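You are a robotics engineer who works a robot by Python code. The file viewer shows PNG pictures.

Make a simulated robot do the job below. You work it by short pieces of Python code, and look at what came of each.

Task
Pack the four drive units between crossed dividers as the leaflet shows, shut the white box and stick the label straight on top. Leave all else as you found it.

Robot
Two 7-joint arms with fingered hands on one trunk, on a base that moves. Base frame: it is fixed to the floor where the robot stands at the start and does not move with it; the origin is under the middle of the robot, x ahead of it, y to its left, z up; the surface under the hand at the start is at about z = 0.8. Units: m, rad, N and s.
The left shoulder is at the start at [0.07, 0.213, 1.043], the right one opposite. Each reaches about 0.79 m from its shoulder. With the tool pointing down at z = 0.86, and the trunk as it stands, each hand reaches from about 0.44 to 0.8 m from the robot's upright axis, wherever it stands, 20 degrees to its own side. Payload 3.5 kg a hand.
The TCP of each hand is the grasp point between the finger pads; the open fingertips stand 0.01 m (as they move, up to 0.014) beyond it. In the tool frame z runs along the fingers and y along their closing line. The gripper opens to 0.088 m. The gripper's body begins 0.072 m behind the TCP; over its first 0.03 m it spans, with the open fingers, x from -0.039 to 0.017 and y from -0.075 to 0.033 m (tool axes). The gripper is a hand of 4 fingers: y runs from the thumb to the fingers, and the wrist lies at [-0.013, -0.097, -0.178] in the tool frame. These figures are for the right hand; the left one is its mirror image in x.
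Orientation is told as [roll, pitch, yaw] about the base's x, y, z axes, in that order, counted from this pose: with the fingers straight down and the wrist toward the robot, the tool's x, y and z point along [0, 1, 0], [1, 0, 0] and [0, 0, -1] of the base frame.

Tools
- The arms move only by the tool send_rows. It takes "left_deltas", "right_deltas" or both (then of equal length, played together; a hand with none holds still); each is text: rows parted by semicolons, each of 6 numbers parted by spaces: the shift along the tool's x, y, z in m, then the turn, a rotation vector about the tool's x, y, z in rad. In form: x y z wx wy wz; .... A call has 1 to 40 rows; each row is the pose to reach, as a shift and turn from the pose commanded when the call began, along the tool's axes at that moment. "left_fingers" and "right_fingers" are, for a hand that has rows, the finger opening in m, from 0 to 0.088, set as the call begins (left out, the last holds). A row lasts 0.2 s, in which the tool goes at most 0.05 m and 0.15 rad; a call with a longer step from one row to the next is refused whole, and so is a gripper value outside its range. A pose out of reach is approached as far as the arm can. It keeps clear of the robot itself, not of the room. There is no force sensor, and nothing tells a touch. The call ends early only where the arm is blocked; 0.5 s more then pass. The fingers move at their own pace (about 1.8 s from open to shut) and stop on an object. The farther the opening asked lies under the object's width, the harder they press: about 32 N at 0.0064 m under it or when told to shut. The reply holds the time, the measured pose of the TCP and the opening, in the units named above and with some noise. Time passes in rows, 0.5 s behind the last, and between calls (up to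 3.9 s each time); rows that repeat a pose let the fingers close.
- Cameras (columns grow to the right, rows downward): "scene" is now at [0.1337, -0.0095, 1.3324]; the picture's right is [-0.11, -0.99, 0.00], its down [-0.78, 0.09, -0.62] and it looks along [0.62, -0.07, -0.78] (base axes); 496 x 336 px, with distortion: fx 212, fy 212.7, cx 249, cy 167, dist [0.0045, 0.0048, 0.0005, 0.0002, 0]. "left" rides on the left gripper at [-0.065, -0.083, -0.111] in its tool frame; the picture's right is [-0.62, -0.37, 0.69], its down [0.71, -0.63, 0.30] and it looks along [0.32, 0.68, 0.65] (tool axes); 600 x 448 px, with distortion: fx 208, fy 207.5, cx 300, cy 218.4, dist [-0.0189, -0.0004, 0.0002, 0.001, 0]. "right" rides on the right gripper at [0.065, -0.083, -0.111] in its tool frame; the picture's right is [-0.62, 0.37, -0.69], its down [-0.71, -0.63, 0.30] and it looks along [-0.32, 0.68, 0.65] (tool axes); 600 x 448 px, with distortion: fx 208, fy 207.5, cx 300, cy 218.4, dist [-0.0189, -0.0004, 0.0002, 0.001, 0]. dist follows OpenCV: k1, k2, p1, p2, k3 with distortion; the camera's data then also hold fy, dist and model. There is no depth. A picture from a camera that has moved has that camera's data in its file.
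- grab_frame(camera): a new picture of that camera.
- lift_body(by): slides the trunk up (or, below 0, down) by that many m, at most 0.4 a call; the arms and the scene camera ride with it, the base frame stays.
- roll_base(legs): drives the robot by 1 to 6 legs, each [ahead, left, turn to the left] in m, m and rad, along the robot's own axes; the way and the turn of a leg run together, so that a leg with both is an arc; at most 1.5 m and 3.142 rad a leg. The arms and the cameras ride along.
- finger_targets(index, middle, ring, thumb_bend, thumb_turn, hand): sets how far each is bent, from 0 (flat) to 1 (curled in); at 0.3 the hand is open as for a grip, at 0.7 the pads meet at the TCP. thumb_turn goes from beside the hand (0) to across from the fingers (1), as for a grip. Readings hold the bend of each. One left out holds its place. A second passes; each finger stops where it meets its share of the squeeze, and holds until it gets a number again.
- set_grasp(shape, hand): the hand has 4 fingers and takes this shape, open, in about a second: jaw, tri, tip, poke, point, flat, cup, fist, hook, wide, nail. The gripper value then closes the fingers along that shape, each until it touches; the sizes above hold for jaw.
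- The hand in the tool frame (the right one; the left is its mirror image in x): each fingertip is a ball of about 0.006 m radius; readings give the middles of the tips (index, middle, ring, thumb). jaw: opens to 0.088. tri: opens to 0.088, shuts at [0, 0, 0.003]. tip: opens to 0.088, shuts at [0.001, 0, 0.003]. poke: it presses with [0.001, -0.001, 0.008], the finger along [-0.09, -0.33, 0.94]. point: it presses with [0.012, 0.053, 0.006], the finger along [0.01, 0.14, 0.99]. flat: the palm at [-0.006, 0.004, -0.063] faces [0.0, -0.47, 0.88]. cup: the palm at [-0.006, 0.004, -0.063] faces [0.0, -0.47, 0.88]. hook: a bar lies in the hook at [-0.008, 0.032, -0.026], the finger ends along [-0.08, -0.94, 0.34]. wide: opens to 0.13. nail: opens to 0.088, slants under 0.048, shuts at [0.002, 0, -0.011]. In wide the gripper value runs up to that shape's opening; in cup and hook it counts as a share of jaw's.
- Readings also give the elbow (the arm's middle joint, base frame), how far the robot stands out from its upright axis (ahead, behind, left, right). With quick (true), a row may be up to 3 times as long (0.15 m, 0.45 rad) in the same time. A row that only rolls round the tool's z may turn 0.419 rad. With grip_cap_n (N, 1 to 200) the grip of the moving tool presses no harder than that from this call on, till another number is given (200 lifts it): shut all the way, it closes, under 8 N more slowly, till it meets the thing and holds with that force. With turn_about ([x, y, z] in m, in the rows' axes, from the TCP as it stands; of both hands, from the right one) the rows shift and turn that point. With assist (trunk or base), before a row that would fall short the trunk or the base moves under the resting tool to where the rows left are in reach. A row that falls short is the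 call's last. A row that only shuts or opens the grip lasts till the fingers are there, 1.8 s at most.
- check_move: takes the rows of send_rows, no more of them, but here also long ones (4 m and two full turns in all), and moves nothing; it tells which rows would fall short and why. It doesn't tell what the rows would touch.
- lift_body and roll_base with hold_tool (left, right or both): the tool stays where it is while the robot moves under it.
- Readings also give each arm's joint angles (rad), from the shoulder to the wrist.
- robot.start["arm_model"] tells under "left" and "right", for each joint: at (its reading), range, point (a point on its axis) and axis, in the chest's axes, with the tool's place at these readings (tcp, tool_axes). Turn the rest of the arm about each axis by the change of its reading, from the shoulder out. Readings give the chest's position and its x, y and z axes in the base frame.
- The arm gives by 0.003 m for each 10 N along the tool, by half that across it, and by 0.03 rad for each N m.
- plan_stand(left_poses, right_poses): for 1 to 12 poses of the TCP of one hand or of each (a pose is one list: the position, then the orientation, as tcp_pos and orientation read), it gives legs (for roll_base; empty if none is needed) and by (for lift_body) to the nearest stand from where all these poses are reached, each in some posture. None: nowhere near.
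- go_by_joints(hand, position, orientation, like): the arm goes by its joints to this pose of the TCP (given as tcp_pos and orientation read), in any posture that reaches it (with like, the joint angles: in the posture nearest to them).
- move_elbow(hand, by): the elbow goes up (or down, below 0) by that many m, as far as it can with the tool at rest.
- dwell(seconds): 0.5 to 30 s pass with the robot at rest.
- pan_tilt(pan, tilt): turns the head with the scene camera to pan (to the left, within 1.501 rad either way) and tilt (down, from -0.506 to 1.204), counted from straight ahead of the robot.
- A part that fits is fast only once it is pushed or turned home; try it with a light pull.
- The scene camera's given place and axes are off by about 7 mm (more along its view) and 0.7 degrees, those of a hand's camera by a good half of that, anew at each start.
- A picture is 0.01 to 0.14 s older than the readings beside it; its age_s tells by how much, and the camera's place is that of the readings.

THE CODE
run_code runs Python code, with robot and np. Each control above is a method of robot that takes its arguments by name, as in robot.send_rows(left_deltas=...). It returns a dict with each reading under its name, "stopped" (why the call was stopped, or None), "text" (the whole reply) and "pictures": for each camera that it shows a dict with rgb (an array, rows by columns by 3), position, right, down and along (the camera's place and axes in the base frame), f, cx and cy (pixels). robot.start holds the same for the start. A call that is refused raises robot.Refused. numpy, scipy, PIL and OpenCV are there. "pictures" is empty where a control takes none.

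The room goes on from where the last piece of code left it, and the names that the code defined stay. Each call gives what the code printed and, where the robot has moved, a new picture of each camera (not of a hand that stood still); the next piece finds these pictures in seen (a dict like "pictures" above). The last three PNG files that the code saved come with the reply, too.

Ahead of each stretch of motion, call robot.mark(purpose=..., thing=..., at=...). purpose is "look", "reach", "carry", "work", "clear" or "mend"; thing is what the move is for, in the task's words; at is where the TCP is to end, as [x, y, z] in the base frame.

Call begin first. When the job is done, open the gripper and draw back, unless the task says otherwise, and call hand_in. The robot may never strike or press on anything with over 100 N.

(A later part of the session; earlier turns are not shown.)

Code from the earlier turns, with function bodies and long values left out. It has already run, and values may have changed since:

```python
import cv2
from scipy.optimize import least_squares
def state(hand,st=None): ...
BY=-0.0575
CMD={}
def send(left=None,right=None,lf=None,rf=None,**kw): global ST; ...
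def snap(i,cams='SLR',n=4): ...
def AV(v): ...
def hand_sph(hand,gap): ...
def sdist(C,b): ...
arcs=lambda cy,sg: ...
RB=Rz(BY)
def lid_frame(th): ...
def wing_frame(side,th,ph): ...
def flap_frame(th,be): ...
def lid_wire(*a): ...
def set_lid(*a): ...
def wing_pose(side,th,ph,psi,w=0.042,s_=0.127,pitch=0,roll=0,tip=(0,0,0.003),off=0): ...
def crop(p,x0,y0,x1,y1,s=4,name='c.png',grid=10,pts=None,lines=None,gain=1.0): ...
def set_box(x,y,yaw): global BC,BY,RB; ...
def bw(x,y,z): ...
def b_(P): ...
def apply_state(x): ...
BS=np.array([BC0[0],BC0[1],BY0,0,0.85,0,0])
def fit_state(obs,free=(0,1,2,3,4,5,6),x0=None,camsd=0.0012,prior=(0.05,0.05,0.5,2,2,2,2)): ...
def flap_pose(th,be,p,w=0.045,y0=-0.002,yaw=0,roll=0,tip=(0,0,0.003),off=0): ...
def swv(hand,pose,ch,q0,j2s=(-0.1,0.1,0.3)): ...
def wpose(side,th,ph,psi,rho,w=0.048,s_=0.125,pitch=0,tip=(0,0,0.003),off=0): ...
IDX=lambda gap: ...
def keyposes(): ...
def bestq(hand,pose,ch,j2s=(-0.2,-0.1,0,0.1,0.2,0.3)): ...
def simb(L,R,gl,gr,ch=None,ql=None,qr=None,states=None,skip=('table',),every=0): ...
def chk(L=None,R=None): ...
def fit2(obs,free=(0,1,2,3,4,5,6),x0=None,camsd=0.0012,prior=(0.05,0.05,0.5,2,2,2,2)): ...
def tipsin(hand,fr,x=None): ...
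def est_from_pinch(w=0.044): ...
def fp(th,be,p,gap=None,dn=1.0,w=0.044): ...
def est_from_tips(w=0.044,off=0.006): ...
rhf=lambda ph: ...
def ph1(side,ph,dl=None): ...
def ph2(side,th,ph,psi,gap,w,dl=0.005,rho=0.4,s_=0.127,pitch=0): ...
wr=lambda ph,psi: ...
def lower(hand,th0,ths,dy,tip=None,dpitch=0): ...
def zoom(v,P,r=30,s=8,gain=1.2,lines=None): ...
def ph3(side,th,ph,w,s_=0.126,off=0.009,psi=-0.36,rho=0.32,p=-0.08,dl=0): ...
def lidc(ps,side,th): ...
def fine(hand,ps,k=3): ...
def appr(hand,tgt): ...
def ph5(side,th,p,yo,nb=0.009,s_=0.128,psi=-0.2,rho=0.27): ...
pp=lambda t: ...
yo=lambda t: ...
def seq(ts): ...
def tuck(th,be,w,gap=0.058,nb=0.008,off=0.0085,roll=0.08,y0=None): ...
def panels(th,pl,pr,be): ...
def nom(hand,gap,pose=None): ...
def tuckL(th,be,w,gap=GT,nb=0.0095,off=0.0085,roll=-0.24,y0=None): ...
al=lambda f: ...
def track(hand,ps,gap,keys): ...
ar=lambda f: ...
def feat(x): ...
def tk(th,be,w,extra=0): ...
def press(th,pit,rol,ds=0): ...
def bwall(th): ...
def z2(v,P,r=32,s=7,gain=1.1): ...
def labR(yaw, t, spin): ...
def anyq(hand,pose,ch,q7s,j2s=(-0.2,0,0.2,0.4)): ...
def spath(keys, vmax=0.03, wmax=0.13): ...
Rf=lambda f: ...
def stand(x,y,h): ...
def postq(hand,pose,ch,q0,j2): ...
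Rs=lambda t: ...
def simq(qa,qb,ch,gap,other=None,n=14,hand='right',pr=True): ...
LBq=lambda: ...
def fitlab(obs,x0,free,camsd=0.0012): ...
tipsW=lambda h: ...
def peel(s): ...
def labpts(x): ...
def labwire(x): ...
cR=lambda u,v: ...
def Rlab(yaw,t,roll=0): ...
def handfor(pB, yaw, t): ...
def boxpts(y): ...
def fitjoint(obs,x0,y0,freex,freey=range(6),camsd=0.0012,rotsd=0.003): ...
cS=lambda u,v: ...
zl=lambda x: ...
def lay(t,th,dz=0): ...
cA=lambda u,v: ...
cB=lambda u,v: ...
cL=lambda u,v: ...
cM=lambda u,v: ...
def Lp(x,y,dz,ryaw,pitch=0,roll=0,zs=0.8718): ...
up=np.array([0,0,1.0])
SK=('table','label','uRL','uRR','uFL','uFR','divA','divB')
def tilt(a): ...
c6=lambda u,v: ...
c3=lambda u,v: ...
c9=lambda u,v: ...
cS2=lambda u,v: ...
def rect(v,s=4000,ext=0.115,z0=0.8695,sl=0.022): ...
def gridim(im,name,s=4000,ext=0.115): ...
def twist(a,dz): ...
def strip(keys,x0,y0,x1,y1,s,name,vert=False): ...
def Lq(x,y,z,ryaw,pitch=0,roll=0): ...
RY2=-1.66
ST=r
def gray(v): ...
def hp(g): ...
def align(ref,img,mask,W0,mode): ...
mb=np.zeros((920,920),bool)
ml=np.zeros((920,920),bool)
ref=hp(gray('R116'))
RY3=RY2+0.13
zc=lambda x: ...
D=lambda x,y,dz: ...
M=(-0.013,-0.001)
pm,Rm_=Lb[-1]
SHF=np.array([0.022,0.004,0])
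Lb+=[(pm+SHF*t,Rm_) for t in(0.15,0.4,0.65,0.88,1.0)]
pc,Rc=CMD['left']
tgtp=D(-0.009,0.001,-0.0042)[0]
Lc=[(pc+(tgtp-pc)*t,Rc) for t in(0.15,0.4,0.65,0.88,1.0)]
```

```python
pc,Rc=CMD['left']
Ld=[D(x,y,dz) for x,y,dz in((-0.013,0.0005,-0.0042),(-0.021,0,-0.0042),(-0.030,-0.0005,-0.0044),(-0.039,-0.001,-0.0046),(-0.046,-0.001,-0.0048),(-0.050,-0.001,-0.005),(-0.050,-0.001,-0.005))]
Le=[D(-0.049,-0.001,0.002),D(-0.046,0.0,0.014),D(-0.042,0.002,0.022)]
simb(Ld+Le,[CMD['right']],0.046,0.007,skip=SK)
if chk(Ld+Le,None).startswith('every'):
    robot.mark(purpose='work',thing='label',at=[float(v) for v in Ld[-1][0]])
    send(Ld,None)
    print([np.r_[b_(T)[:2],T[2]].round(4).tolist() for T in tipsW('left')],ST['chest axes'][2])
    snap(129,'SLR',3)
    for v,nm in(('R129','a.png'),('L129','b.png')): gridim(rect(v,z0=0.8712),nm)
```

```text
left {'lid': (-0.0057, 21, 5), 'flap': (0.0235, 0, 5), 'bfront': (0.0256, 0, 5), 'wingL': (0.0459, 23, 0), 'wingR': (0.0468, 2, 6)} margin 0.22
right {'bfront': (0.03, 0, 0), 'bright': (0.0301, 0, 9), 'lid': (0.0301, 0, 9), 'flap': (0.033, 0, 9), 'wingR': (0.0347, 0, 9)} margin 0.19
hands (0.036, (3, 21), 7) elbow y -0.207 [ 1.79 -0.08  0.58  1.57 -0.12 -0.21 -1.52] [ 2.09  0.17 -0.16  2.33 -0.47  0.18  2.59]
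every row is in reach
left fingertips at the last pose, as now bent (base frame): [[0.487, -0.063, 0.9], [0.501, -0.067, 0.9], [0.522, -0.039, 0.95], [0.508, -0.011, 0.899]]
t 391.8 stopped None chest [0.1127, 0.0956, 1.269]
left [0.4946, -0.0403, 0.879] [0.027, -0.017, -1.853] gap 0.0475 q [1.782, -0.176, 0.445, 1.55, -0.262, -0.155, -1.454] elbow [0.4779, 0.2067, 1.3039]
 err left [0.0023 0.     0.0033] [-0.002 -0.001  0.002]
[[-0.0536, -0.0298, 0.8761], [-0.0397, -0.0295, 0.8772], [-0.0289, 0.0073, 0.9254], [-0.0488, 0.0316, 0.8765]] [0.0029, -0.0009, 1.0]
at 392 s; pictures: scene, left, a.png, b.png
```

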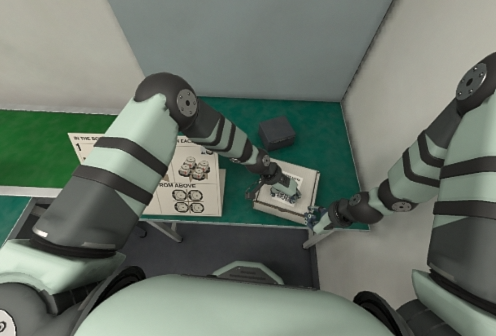

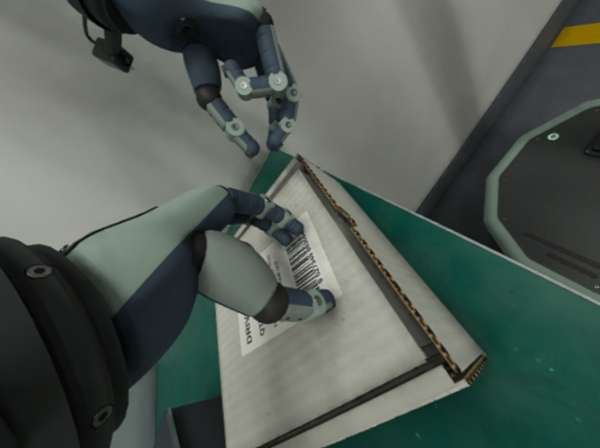

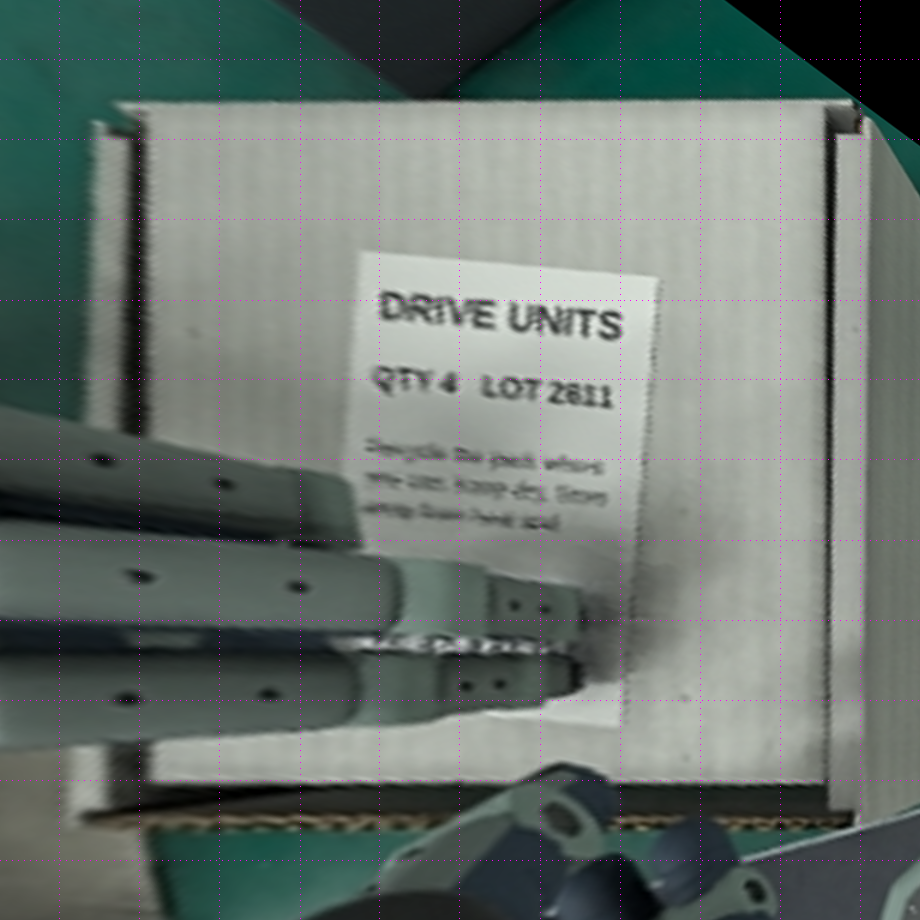

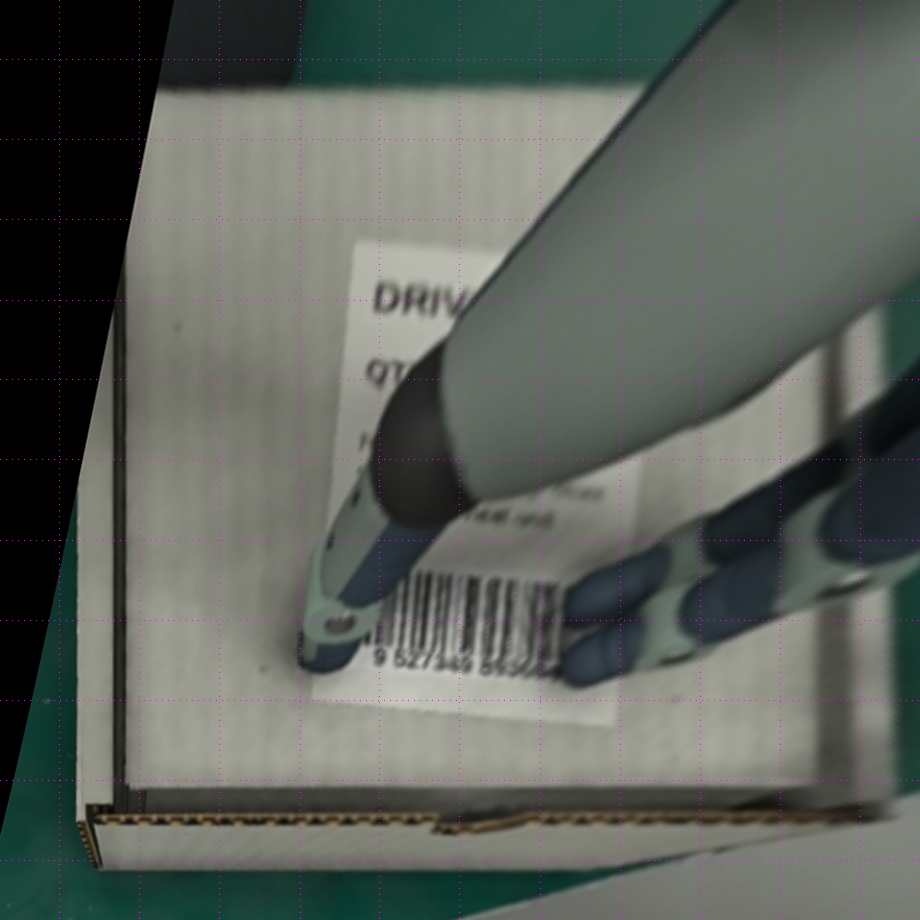

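```python
Le=[D(-0.049,-0.001,0.002),D(-0.046,0.002,0.016),D(-0.040,0.008,0.030),D(-0.036,0.012,0.036)]
robot.mark(purpose='clear',thing='label',at=[float(v) for v in Le[-1][0]])
send(Le,None)
snap(130,'SLR',3)
for v,nm in(('R130','a.png'),('L130','b.png')): gridim(rect(v,z0=0.8712),nm)
crop(AV('R130'),0,160,320,400,4,'c.png',grid=20)
```

```text
t 393.1 stopped None chest [0.1137, 0.0953, 1.2698]
left [0.5091, -0.0315, 0.9179] [0.024, -0.015, -1.855] gap 0.0448 q [1.892, -0.133, 0.457, 1.606, -0.272, -0.216, -1.426] elbow [0.4772, 0.2205, 1.3367]
 err left [-0.0006  0.0009  0.0008] [ 0.     0.001 -0.001]
at 393 s; pictures: scene, left, a.png, b.png, c.png
```

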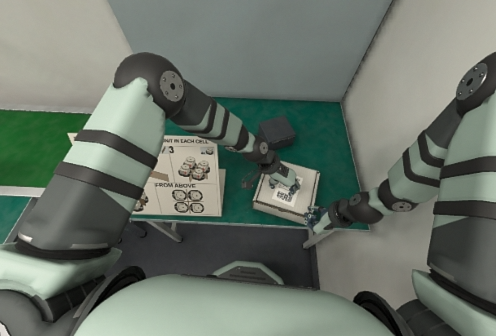

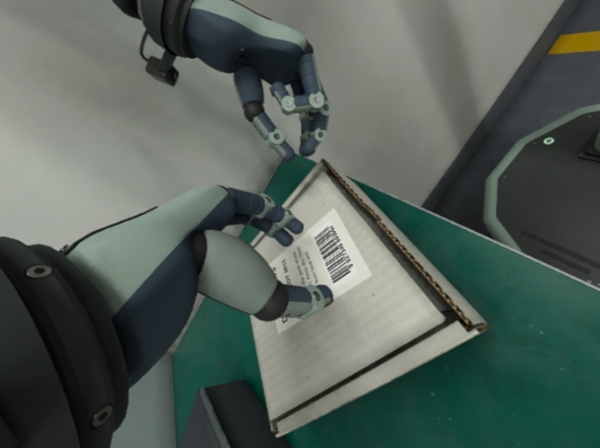

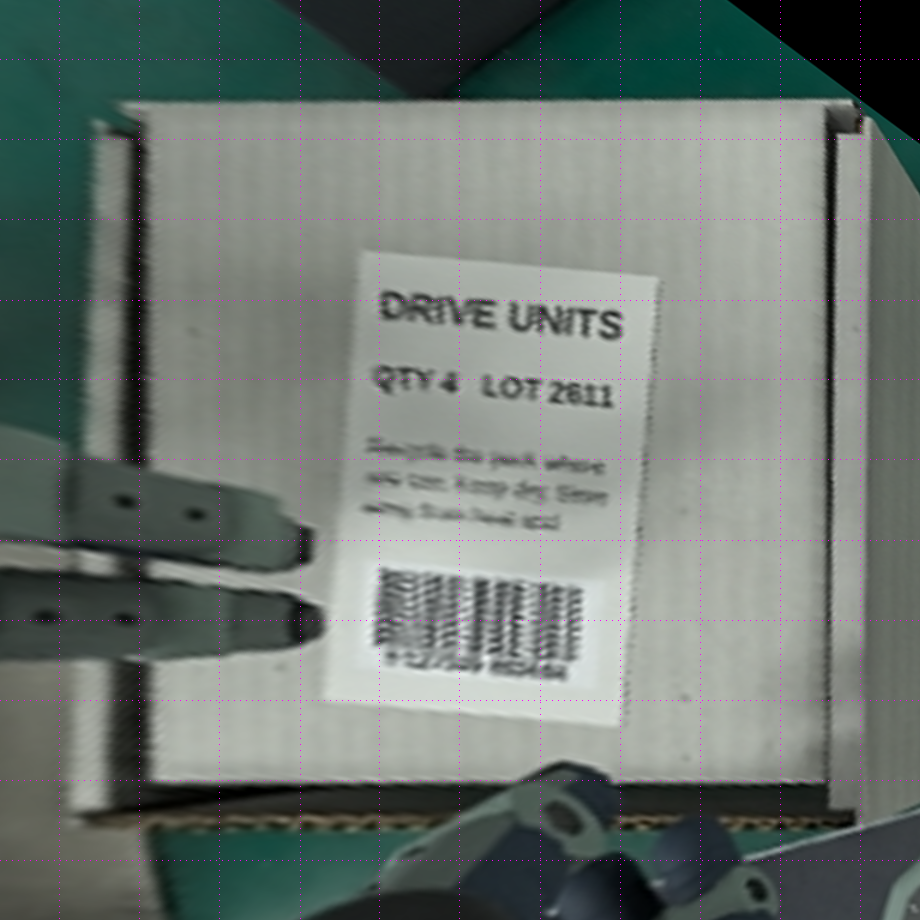

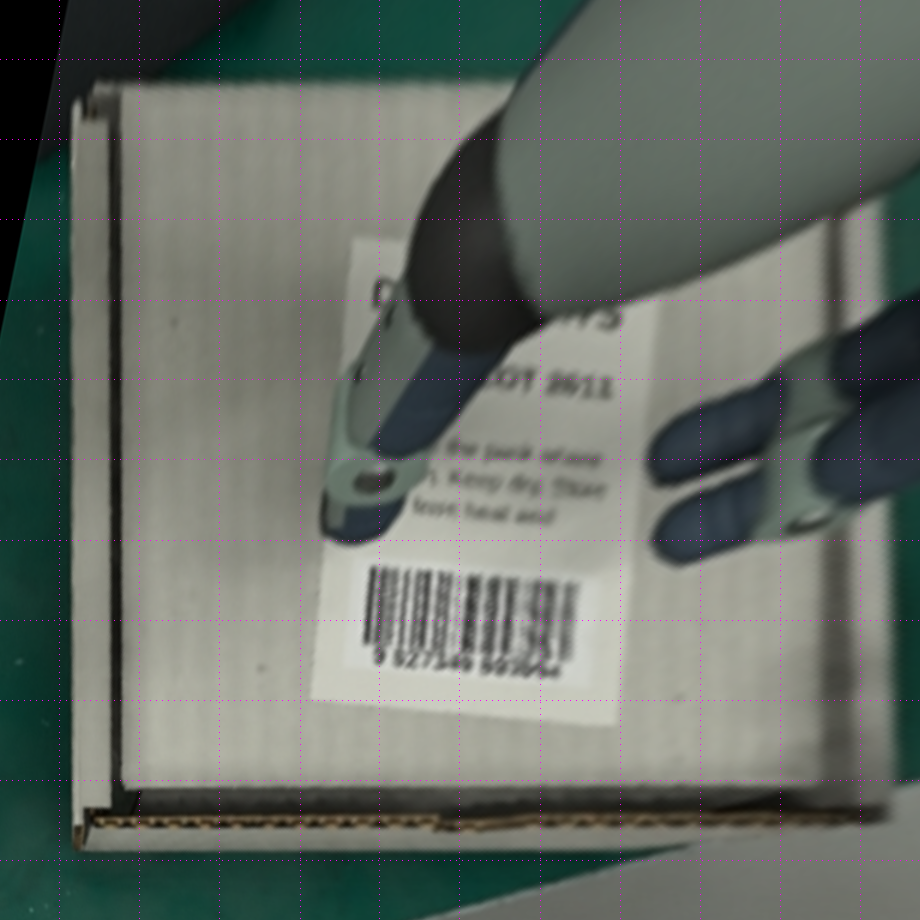

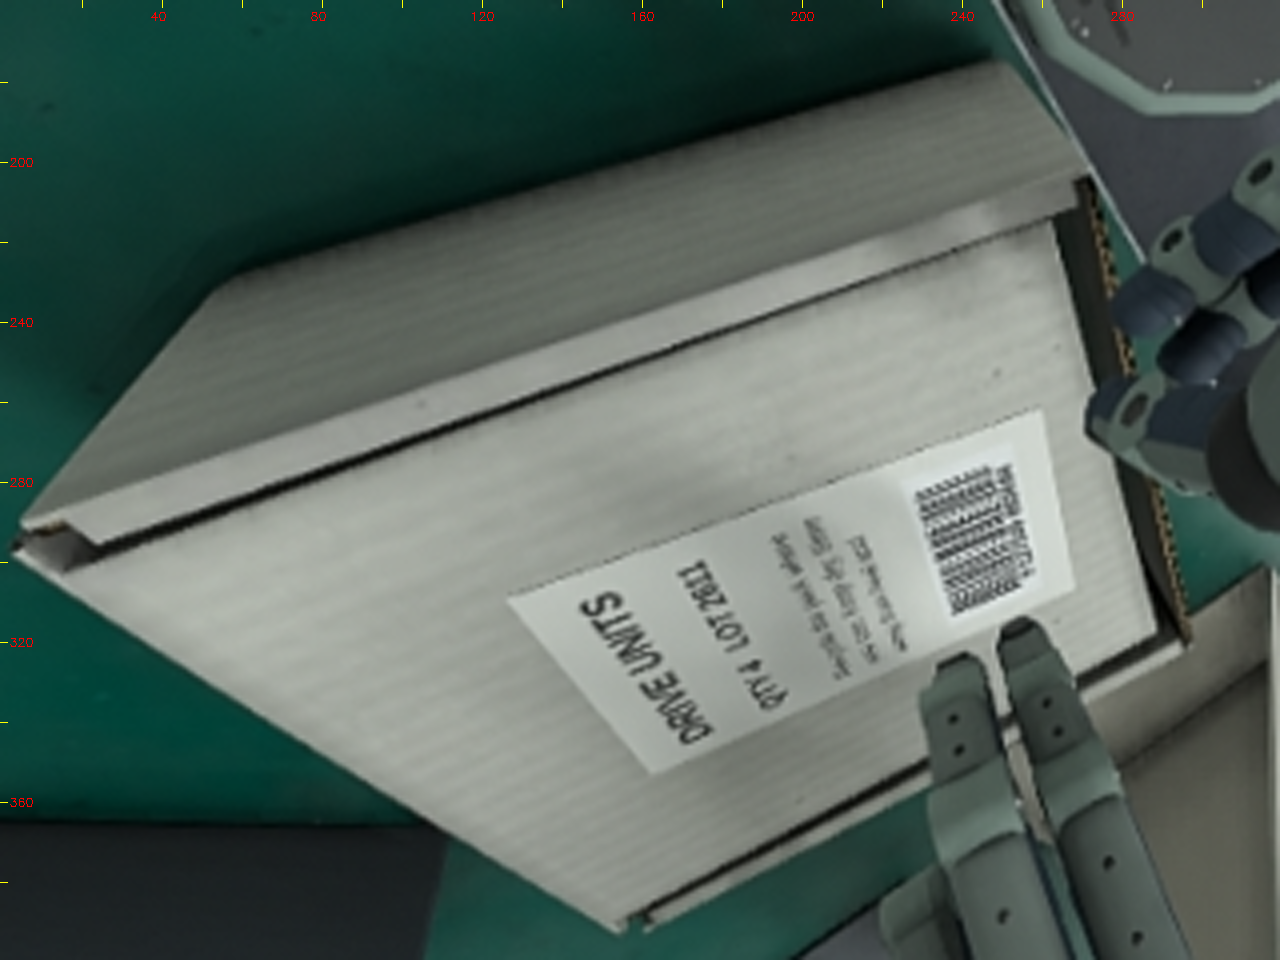

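```python
c=bw(0,-0.0045,0);BS[0],BS[1],BS[2]=c[0],c[1],BY+0.002;apply_state(BS);exB=RB[:,0];eyB=RB[:,1]
def reach(hand,P,gap,ztop,sgn):
    # farthest x (sgn=+1) or nearest x (sgn=-1) of the hand at or under ztop, in the box frame
    C,rad=hand_sph(hand,gap);C=P[0]+C@P[1].T;B=b_(C);h=np.maximum(C[:,2]-ztop,0);ok=h<rad
    e=sgn*B[ok,0]+np.sqrt(rad[ok]**2-h[ok]**2);i=np.nonzero(ok)[0][e.argmax()];return sgn*e.max(),int(i),B[i,1].round(4),C[i,2].round(4)
RRc=CMD['right'][1]
def Rq(x,y,z): p=bw(x,y,0);p[2]=z;return (p,RRc)
print(reach('right',Rq(-0.11,-0.015,0.842),0.007,0.870,1))
for ry in(-0.6,-0.9):
    print(ry,reach('left',Lq(0.12,-0.01,0.861,ry),0.0,0.874,-1))
r_=reach('right',Rq(0,0,0.842),0.007,0.870,1);l_=reach('left',Lq(0,0,0.861,-0.75),0.0,0.874,-1);print(r_,l_)
xR0=-0.101-r_[0];yR=-0.015-r_[2];xL=0.106-l_[0];yL=-0.008-l_[2]
Rp=spath([CMD['right'],Rq(xR0-0.002,-0.065,0.912),Rq(xR0-0.002,yR-0.008,0.875),Rq(xR0,yR,0.842)],0.02,0.1)
Lpp=spath([CMD['left'],Lq(0.06,yL+0.005,0.922,-1.05),Lq(xL-0.003,yL,0.905,-0.8),Lq(xL,yL,0.885,-0.75),Lq(xL,yL,0.861,-0.75)],0.03,0.12)
print(len(Rp),len(Lpp))
ql,qr=simb(Lpp,Rp,[0.04,0.035,0.03,0.025,0.02,0.015,0.01,0.005,0.0],0.007,skip=SK[1:])
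Rpush=[Rq(xR0+s,yR,0.842) for s in(0.005,0.012,0.019,0.025,0.029)]
simb([Lpp[-1]],Rpush,0.0,0.007,ql=ql,qr=qr,skip=SK[1:])
t=chk(Lpp,Rp)
```

```text
(np.float64(-0.09535974462812892), 21, np.float64(-0.0132), np.float64(0.847))
-0.6 (np.float64(0.10027149654800523), 23, np.float64(-0.0015), np.float64(0.8755))
-0.9 (np.float64(0.10332738124759049), 23, np.float64(0.0017), np.float64(0.8755))
(np.float64(0.014640255371871136), 21, np.float64(0.0018), np.float64(0.847)) (np.float64(-0.018323802261456884), 23, np.float64(0.0102), np.float64(0.8755))
8 10
left {'lid': (0.0169, 24, 9), 'bback': (0.0176, 23, 9), 'table': (0.055, 0, 9), 'wingL': (0.0587, 21, 0), 'bleft': (0.0612, 21, 0)} margin 0.06
right {'bfront': (0.0127, 21, 7), 'flap': (0.0159, 21, 9), 'lid': (0.0193, 23, 9), 'table': (0.029, 0, 9), 'bright': (0.032, 0, 0)} margin 0.11
hands (0.062, (3, 21), 0) elbow y -0.206 [ 1.41 -0.34  0.66  0.68  0.21 -0.23 -1.01] [ 1.78  0.06  0.09  2.17 -0.34  0.4   2.75]
left {'lid': (0.0169, 24, 0), 'bback': (0.0176, 23, 4), 'table': (0.055, 0, 4), 'bright': (0.0665, 2, 0), 'wingR': (0.0668, 2, 0)} margin 0.06
right {'flap': (-0.009, 23, 3), 'bfront': (-0.0065, 23, 3), 'lid': (-0.0063, 24, 4), 'table': (0.0289, 0, 0), 'bright': (0.0372, 30, 4)} margin 0.25
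hands (0.096, (45, 37), 4) elbow y -0.186 [ 1.4  -0.33  0.72  0.67  0.25 -0.22 -1.07] [ 1.8   0.12  0.12  2.09 -0.28  0.3   2.75]
every row is in reach
left fingertips at the last pose, as now bent (base frame): [[0.658, -0.145, 0.857], [0.671, -0.138, 0.857], [0.666, -0.101, 0.907], [0.637, -0.09, 0.858]]
right fingertips at the last pose, as now bent (base frame): [[0.42, -0.043, 0.832], [0.418, -0.03, 0.837], [0.394, -0.038, 0.885], [0.432, -0.04, 0.848]]
at 393 s; pictures: scene
```

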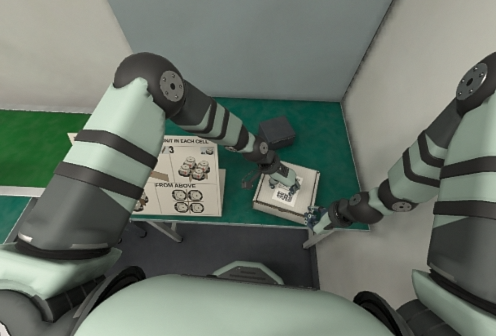

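```python
RYb,RLb=-0.55,-0.15
l_=reach('left',Lq(0,0,0.861,RYb,0,RLb),0.0,0.874,-1);xL=0.106-l_[0];yL=-0.005-l_[2];print(l_,xL,yL)
Lpp=spath([CMD['left'],Lq(0.05,yL+0.008,0.922,-0.95,0,-0.05),Lq(xL-0.003,yL,0.908,RYb-0.05,0,RLb),Lq(xL,yL,0.885,RYb,0,RLb),Lq(xL,yL,0.861,RYb,0,RLb)],0.022,0.11)
Rp=spath([CMD['right'],Rq(xR0-0.002,-0.065,0.912),Rq(xR0-0.002,yR-0.008,0.875),Rq(xR0,yR,0.842)],0.012,0.1)
print(len(Rp),len(Lpp))
ql,qr=simb(Lpp,Rp,list(np.linspace(0.045,0,11)),0.007,skip=SK[1:])
if chk(Lpp,Rp).startswith('every'):
    robot.mark(purpose='mend',thing='white box',at=[float(v) for v in Lpp[-1][0]])
    send(Lpp,Rp,lf=0.0,grip_cap_n=12)
    snap(131,'SLR',3)
    for k in('R131','L131'): crop(AV(k),0,0,600,448,2,k+'.png',grid=20)
    crop(AV('S131'),220,110,350,250,7,'c.png')
```

```text
(np.float64(-0.01903511535311647), 23, np.float64(0.0097), np.float64(0.8753)) 0.12503511535311645 -0.014700000000000001
13 13
left {'lid': (0.0172, 24, 12), 'bback': (0.0176, 23, 12), 'table': (0.0537, 7, 12), 'wingL': (0.0556, 21, 0), 'bleft': (0.0579, 21, 0)} margin 0.11
right {'bfront': (0.0127, 21, 12), 'flap': (0.0159, 21, 12), 'lid': (0.0192, 23, 11), 'table': (0.029, 0, 12), 'bright': (0.0313, 0, 0)} margin 0.11
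hands (0.06, (3, 21), 0) elbow y -0.207 [ 1.39 -0.29  0.74  0.69  0.24 -0.2  -0.86] [ 1.78  0.05  0.08  2.17 -0.34  0.41  2.76]
every row is in reach
left fingertips at the last pose, as now bent (base frame): [[0.665, -0.14, 0.858], [0.676, -0.131, 0.856], [0.67, -0.09, 0.903], [0.633, -0.091, 0.858]]
right fingertips at the last pose, as now bent (base frame): [[0.42, -0.043, 0.832], [0.418, -0.03, 0.837], [0.394, -0.038, 0.885], [0.432, -0.04, 0.848]]
t 396.2 stopped None chest [0.1139, 0.0954, 1.2698]
left [0.6518, -0.1127, 0.8598] [-0.15, 0.003, -0.872] gap 0.0001 q [1.443, -0.323, 0.571, 0.728, 0.12, -0.209, -0.681] elbow [0.4579, 0.1655, 1.2102]
right [0.4253, -0.0383, 0.8421] [-0.518, 0.726, 2.918] gap 0.008 q [1.787, 0.01, 0.051, 2.173, -0.384, 0.419, 2.772] elbow [0.45, -0.1582, 1.3072]
 err left [-0.0007  0.0004 -0.0012] [0.002 0.002 0.   ]
 err right [0.0017 0.0005 0.0001] [-0.    -0.005 -0.003]
at 397 s; pictures: scene, right, left, R131.png, L131.png, c.png
```

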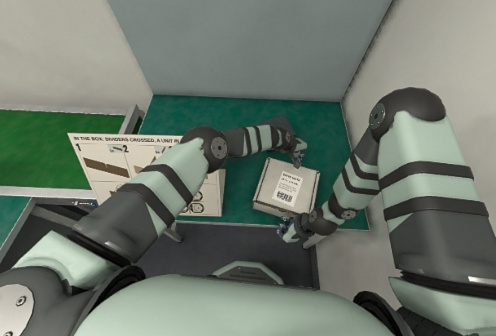

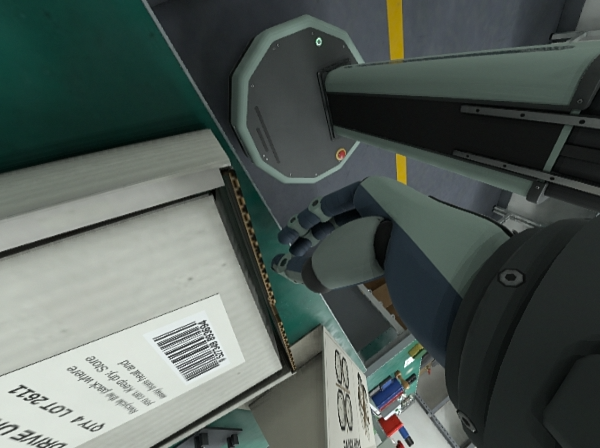

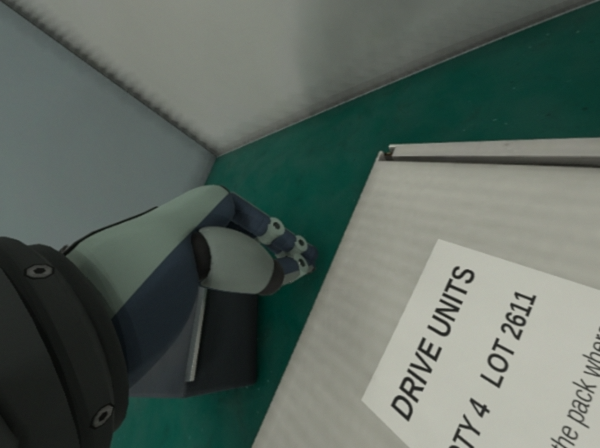

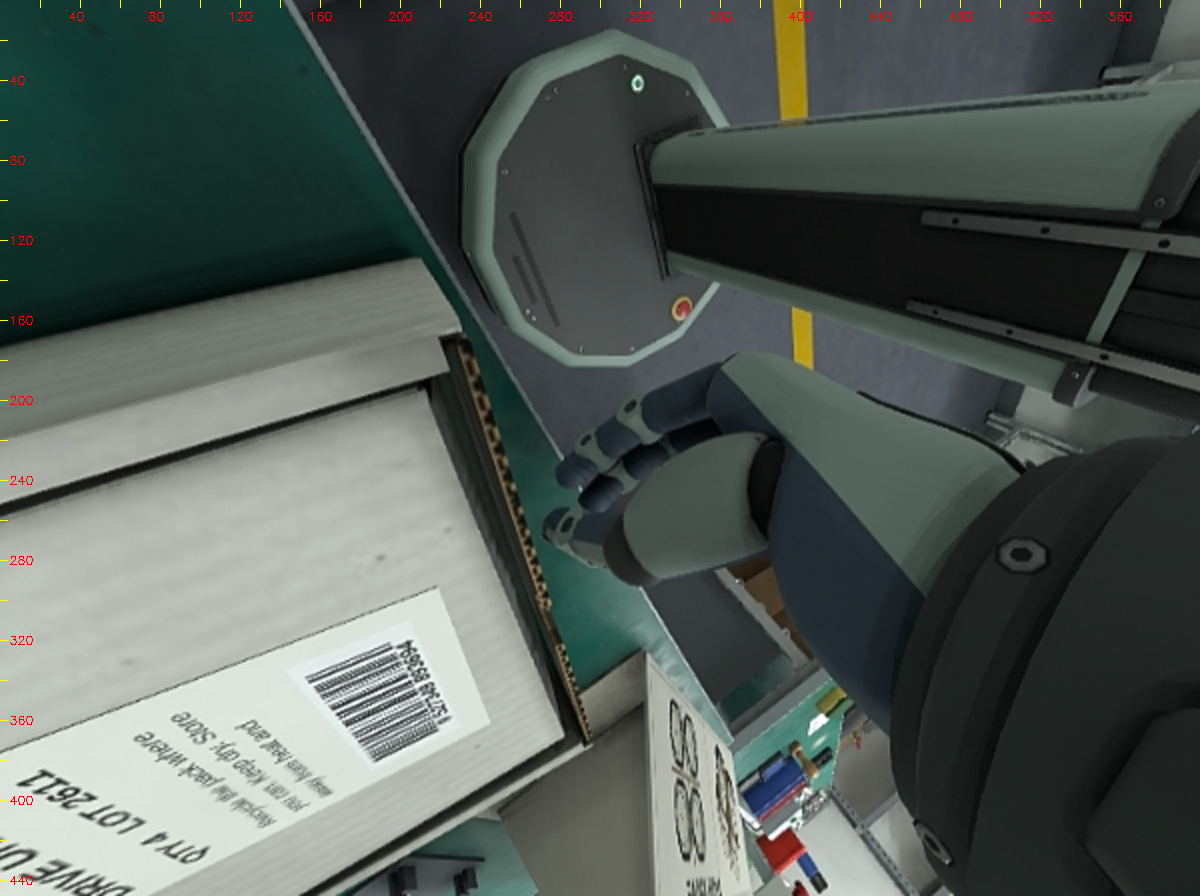

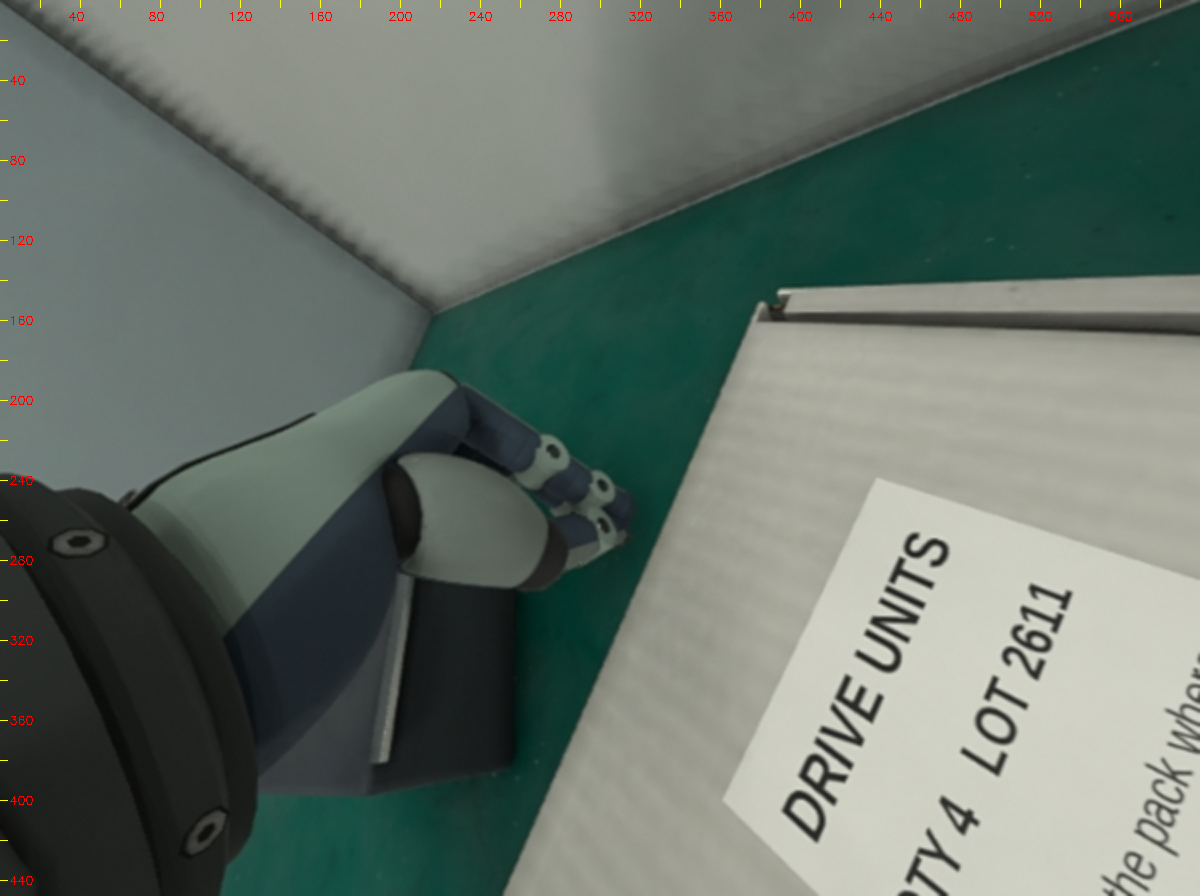

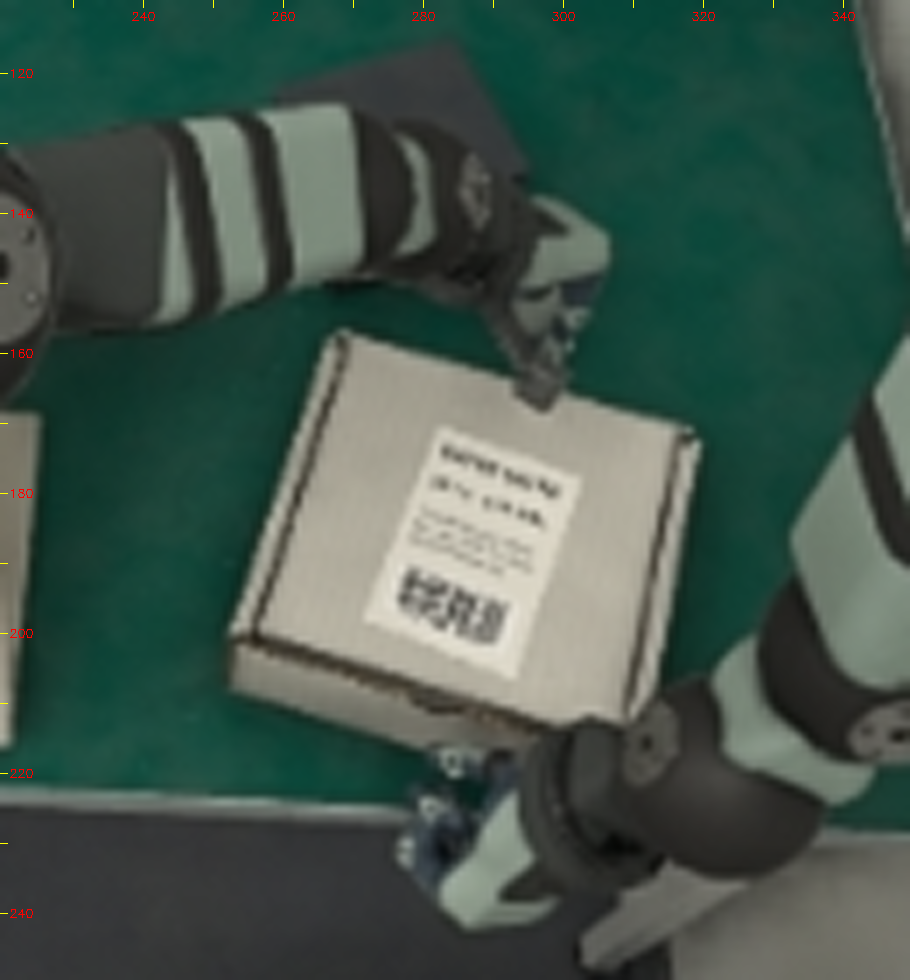

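```python
Rpush=[Rq(xR0+s,yR,0.842) for s in(0.003,0.008,0.014,0.019,0.023,0.026,0.028)]
robot.mark(purpose='mend',thing='white box',at=[float(v) for v in Rpush[-1][0]])
send(None,Rpush)
print(state('left')[0]-CMD['left'][0],ST['left_fingertips'],ST['right_fingertips'])
snap(132,'SLR',3)
for k in('R132','L132'): crop(AV(k),0,0,600,448,2,k+'.png',grid=20)
crop(AV('S132'),220,110,350,250,7,'c.png')
```

```text
t 398.6 stopped None chest [0.1133, 0.0956, 1.2675]
right [0.4493, -0.0478, 0.8409] [-0.517, 0.723, 2.918] gap 0.0064 q [1.817, 0.012, 0.028, 2.107, -0.394, 0.323, 2.8] elbow [0.4498, -0.1564, 1.3094]
 err right [-0.0008 -0.0001 -0.0011] [-0.    -0.002 -0.004]
[ 0.0003  0.0015 -0.0004] [[-0.0079, -0.0011, 0.0018], [0.0081, -0.0005, 0.0015], [0.0204, -0.0032, -0.0549], [0.0005, -0.0014, 0.0007]] [[0.0073, 0.0083, 0.0033], [-0.0073, 0.0088, 0.003], [-0.021, -0.0061, -0.0478], [-0.0002, -0.0087, 0.0014]]
at 399 s; pictures: scene, right, R132.png, L132.png, c.png
```

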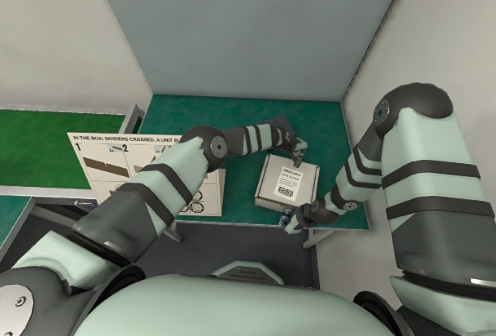

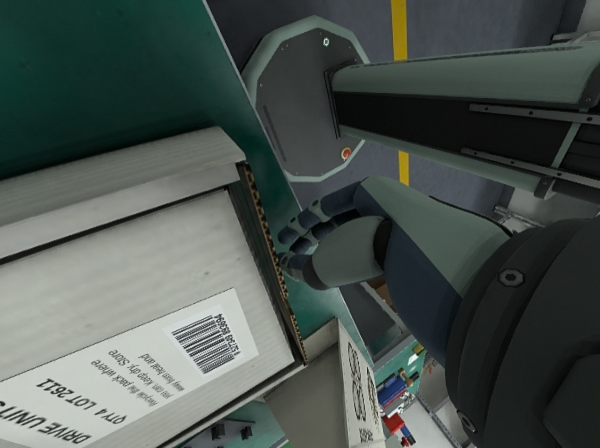

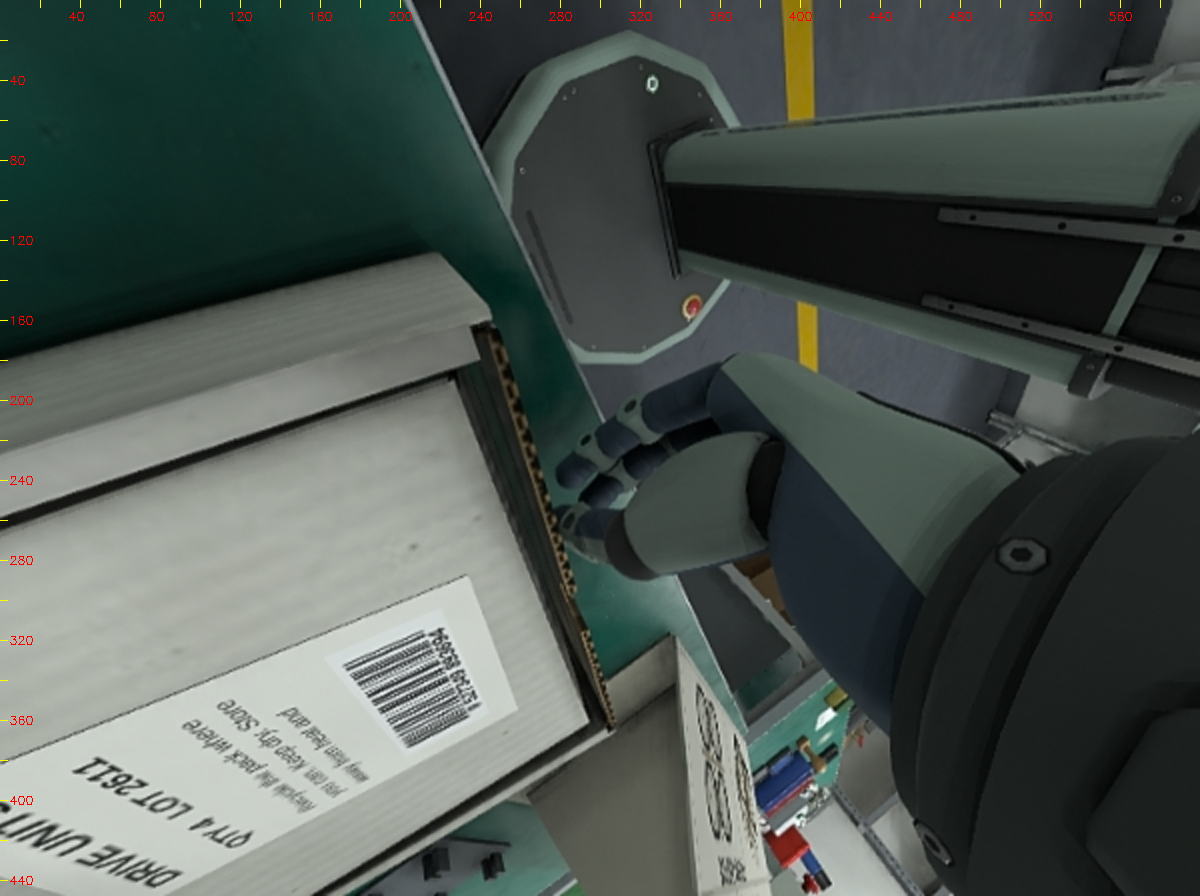

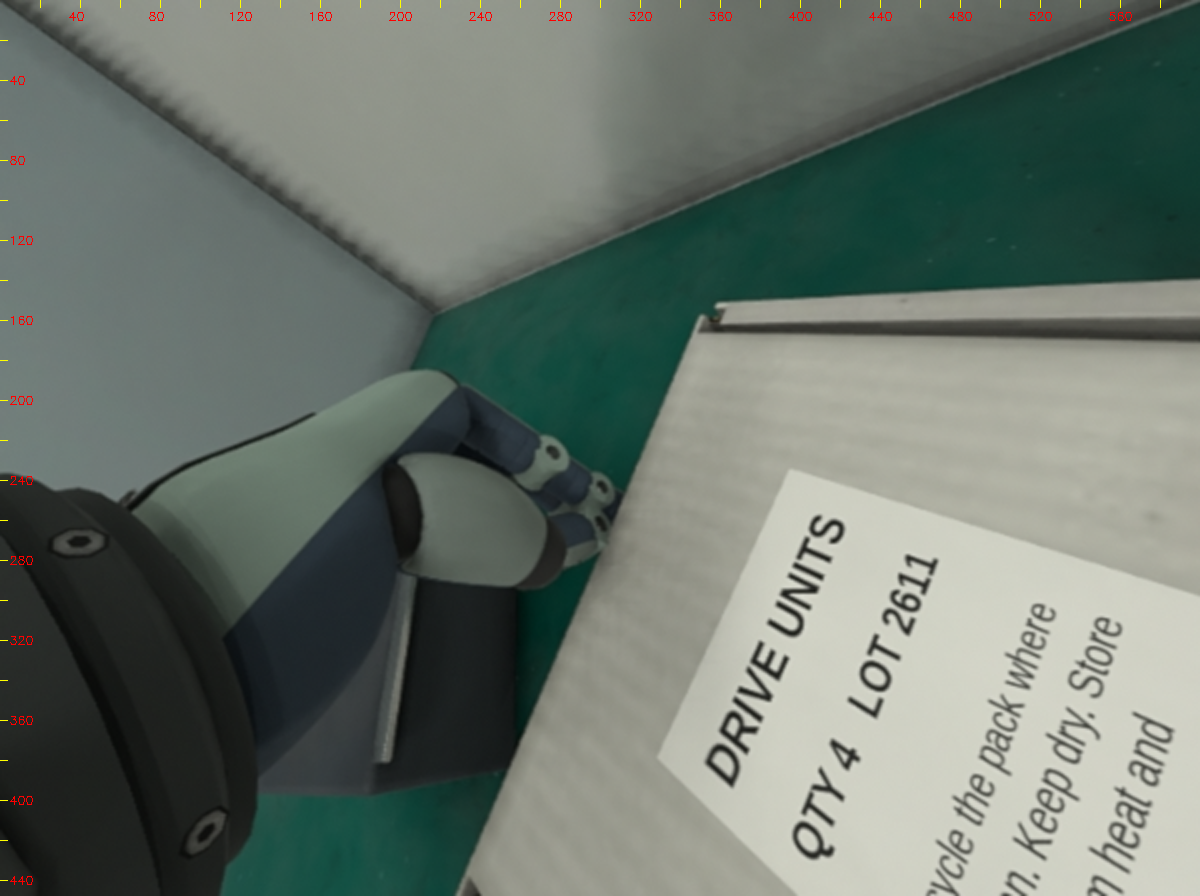

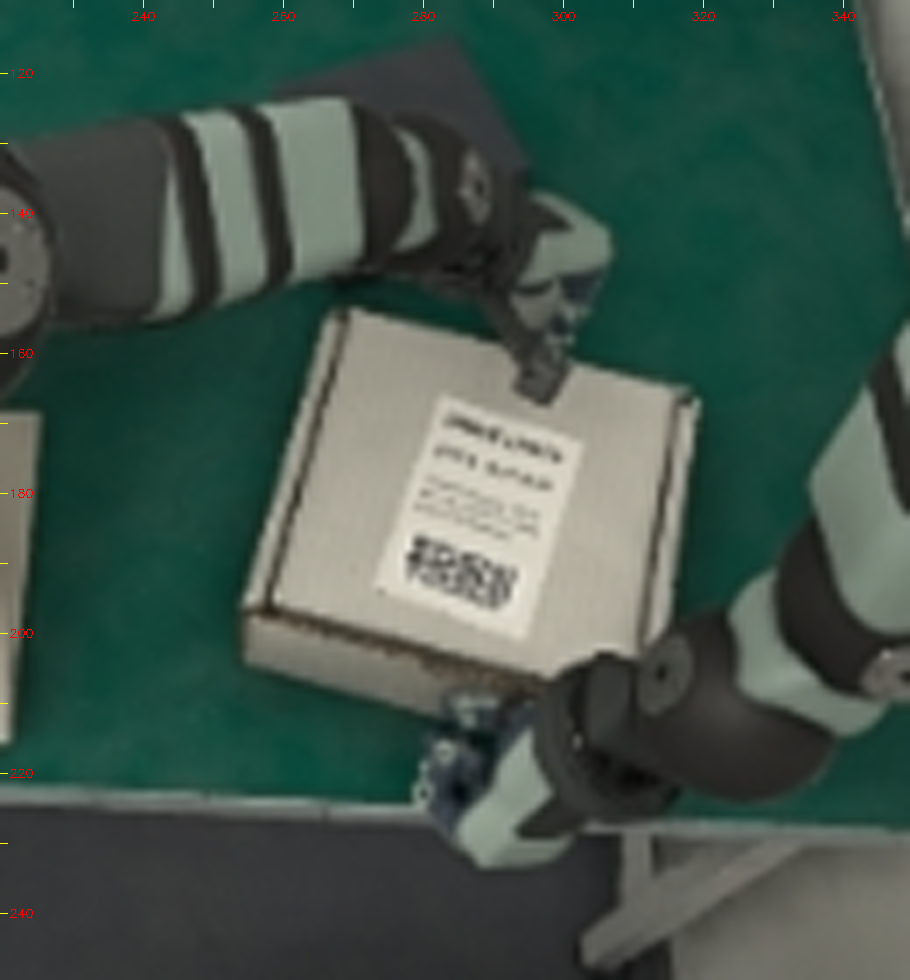

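```python
Rpush=[Rq(xR0+0.028+s,yR,0.842) for s in(0.002,0.0045,0.007,0.009)]
send(None,Rpush)
print(state('left')[0]-CMD['left'][0],ST['left_fingertips'],ST['right_fingertips'],ST['chest axes'][2])
snap(133,'SLR',3)
strip(['R116','R132','R133'],190,130,330,380,3,'a.png')
strip(['L131','L132','L133'],250,130,410,330,3,'b.png')
crop(AV('S133'),220,110,350,250,7,'c.png')
```

```text
t 399.9 stopped None chest [0.1131, 0.0954, 1.2676]
right [0.4564, -0.0499, 0.8412] [-0.517, 0.716, 2.92] gap 0.0066 q [1.822, 0.017, 0.024, 2.082, -0.391, 0.288, 2.806] elbow [0.4462, -0.1584, 1.3136]
 err right [-0.0023  0.0007 -0.0008] [ 0.001  0.005 -0.002]
[ 0.0017  0.0013 -0.0002] [[-0.0069, 0.0003, 0.0034], [0.0077, 0.0, 0.0023], [0.0204, -0.0032, -0.0549], [0.0007, -0.0006, 0.0014]] [[0.0073, 0.0083, 0.0033], [-0.0073, 0.0088, 0.003], [-0.021, -0.0061, -0.0478], [0.0004, -0.0087, 0.0024]] [0.0029, -0.0012, 1.0]
at 402 s; pictures: scene, right, a.png, b.png, c.png
```

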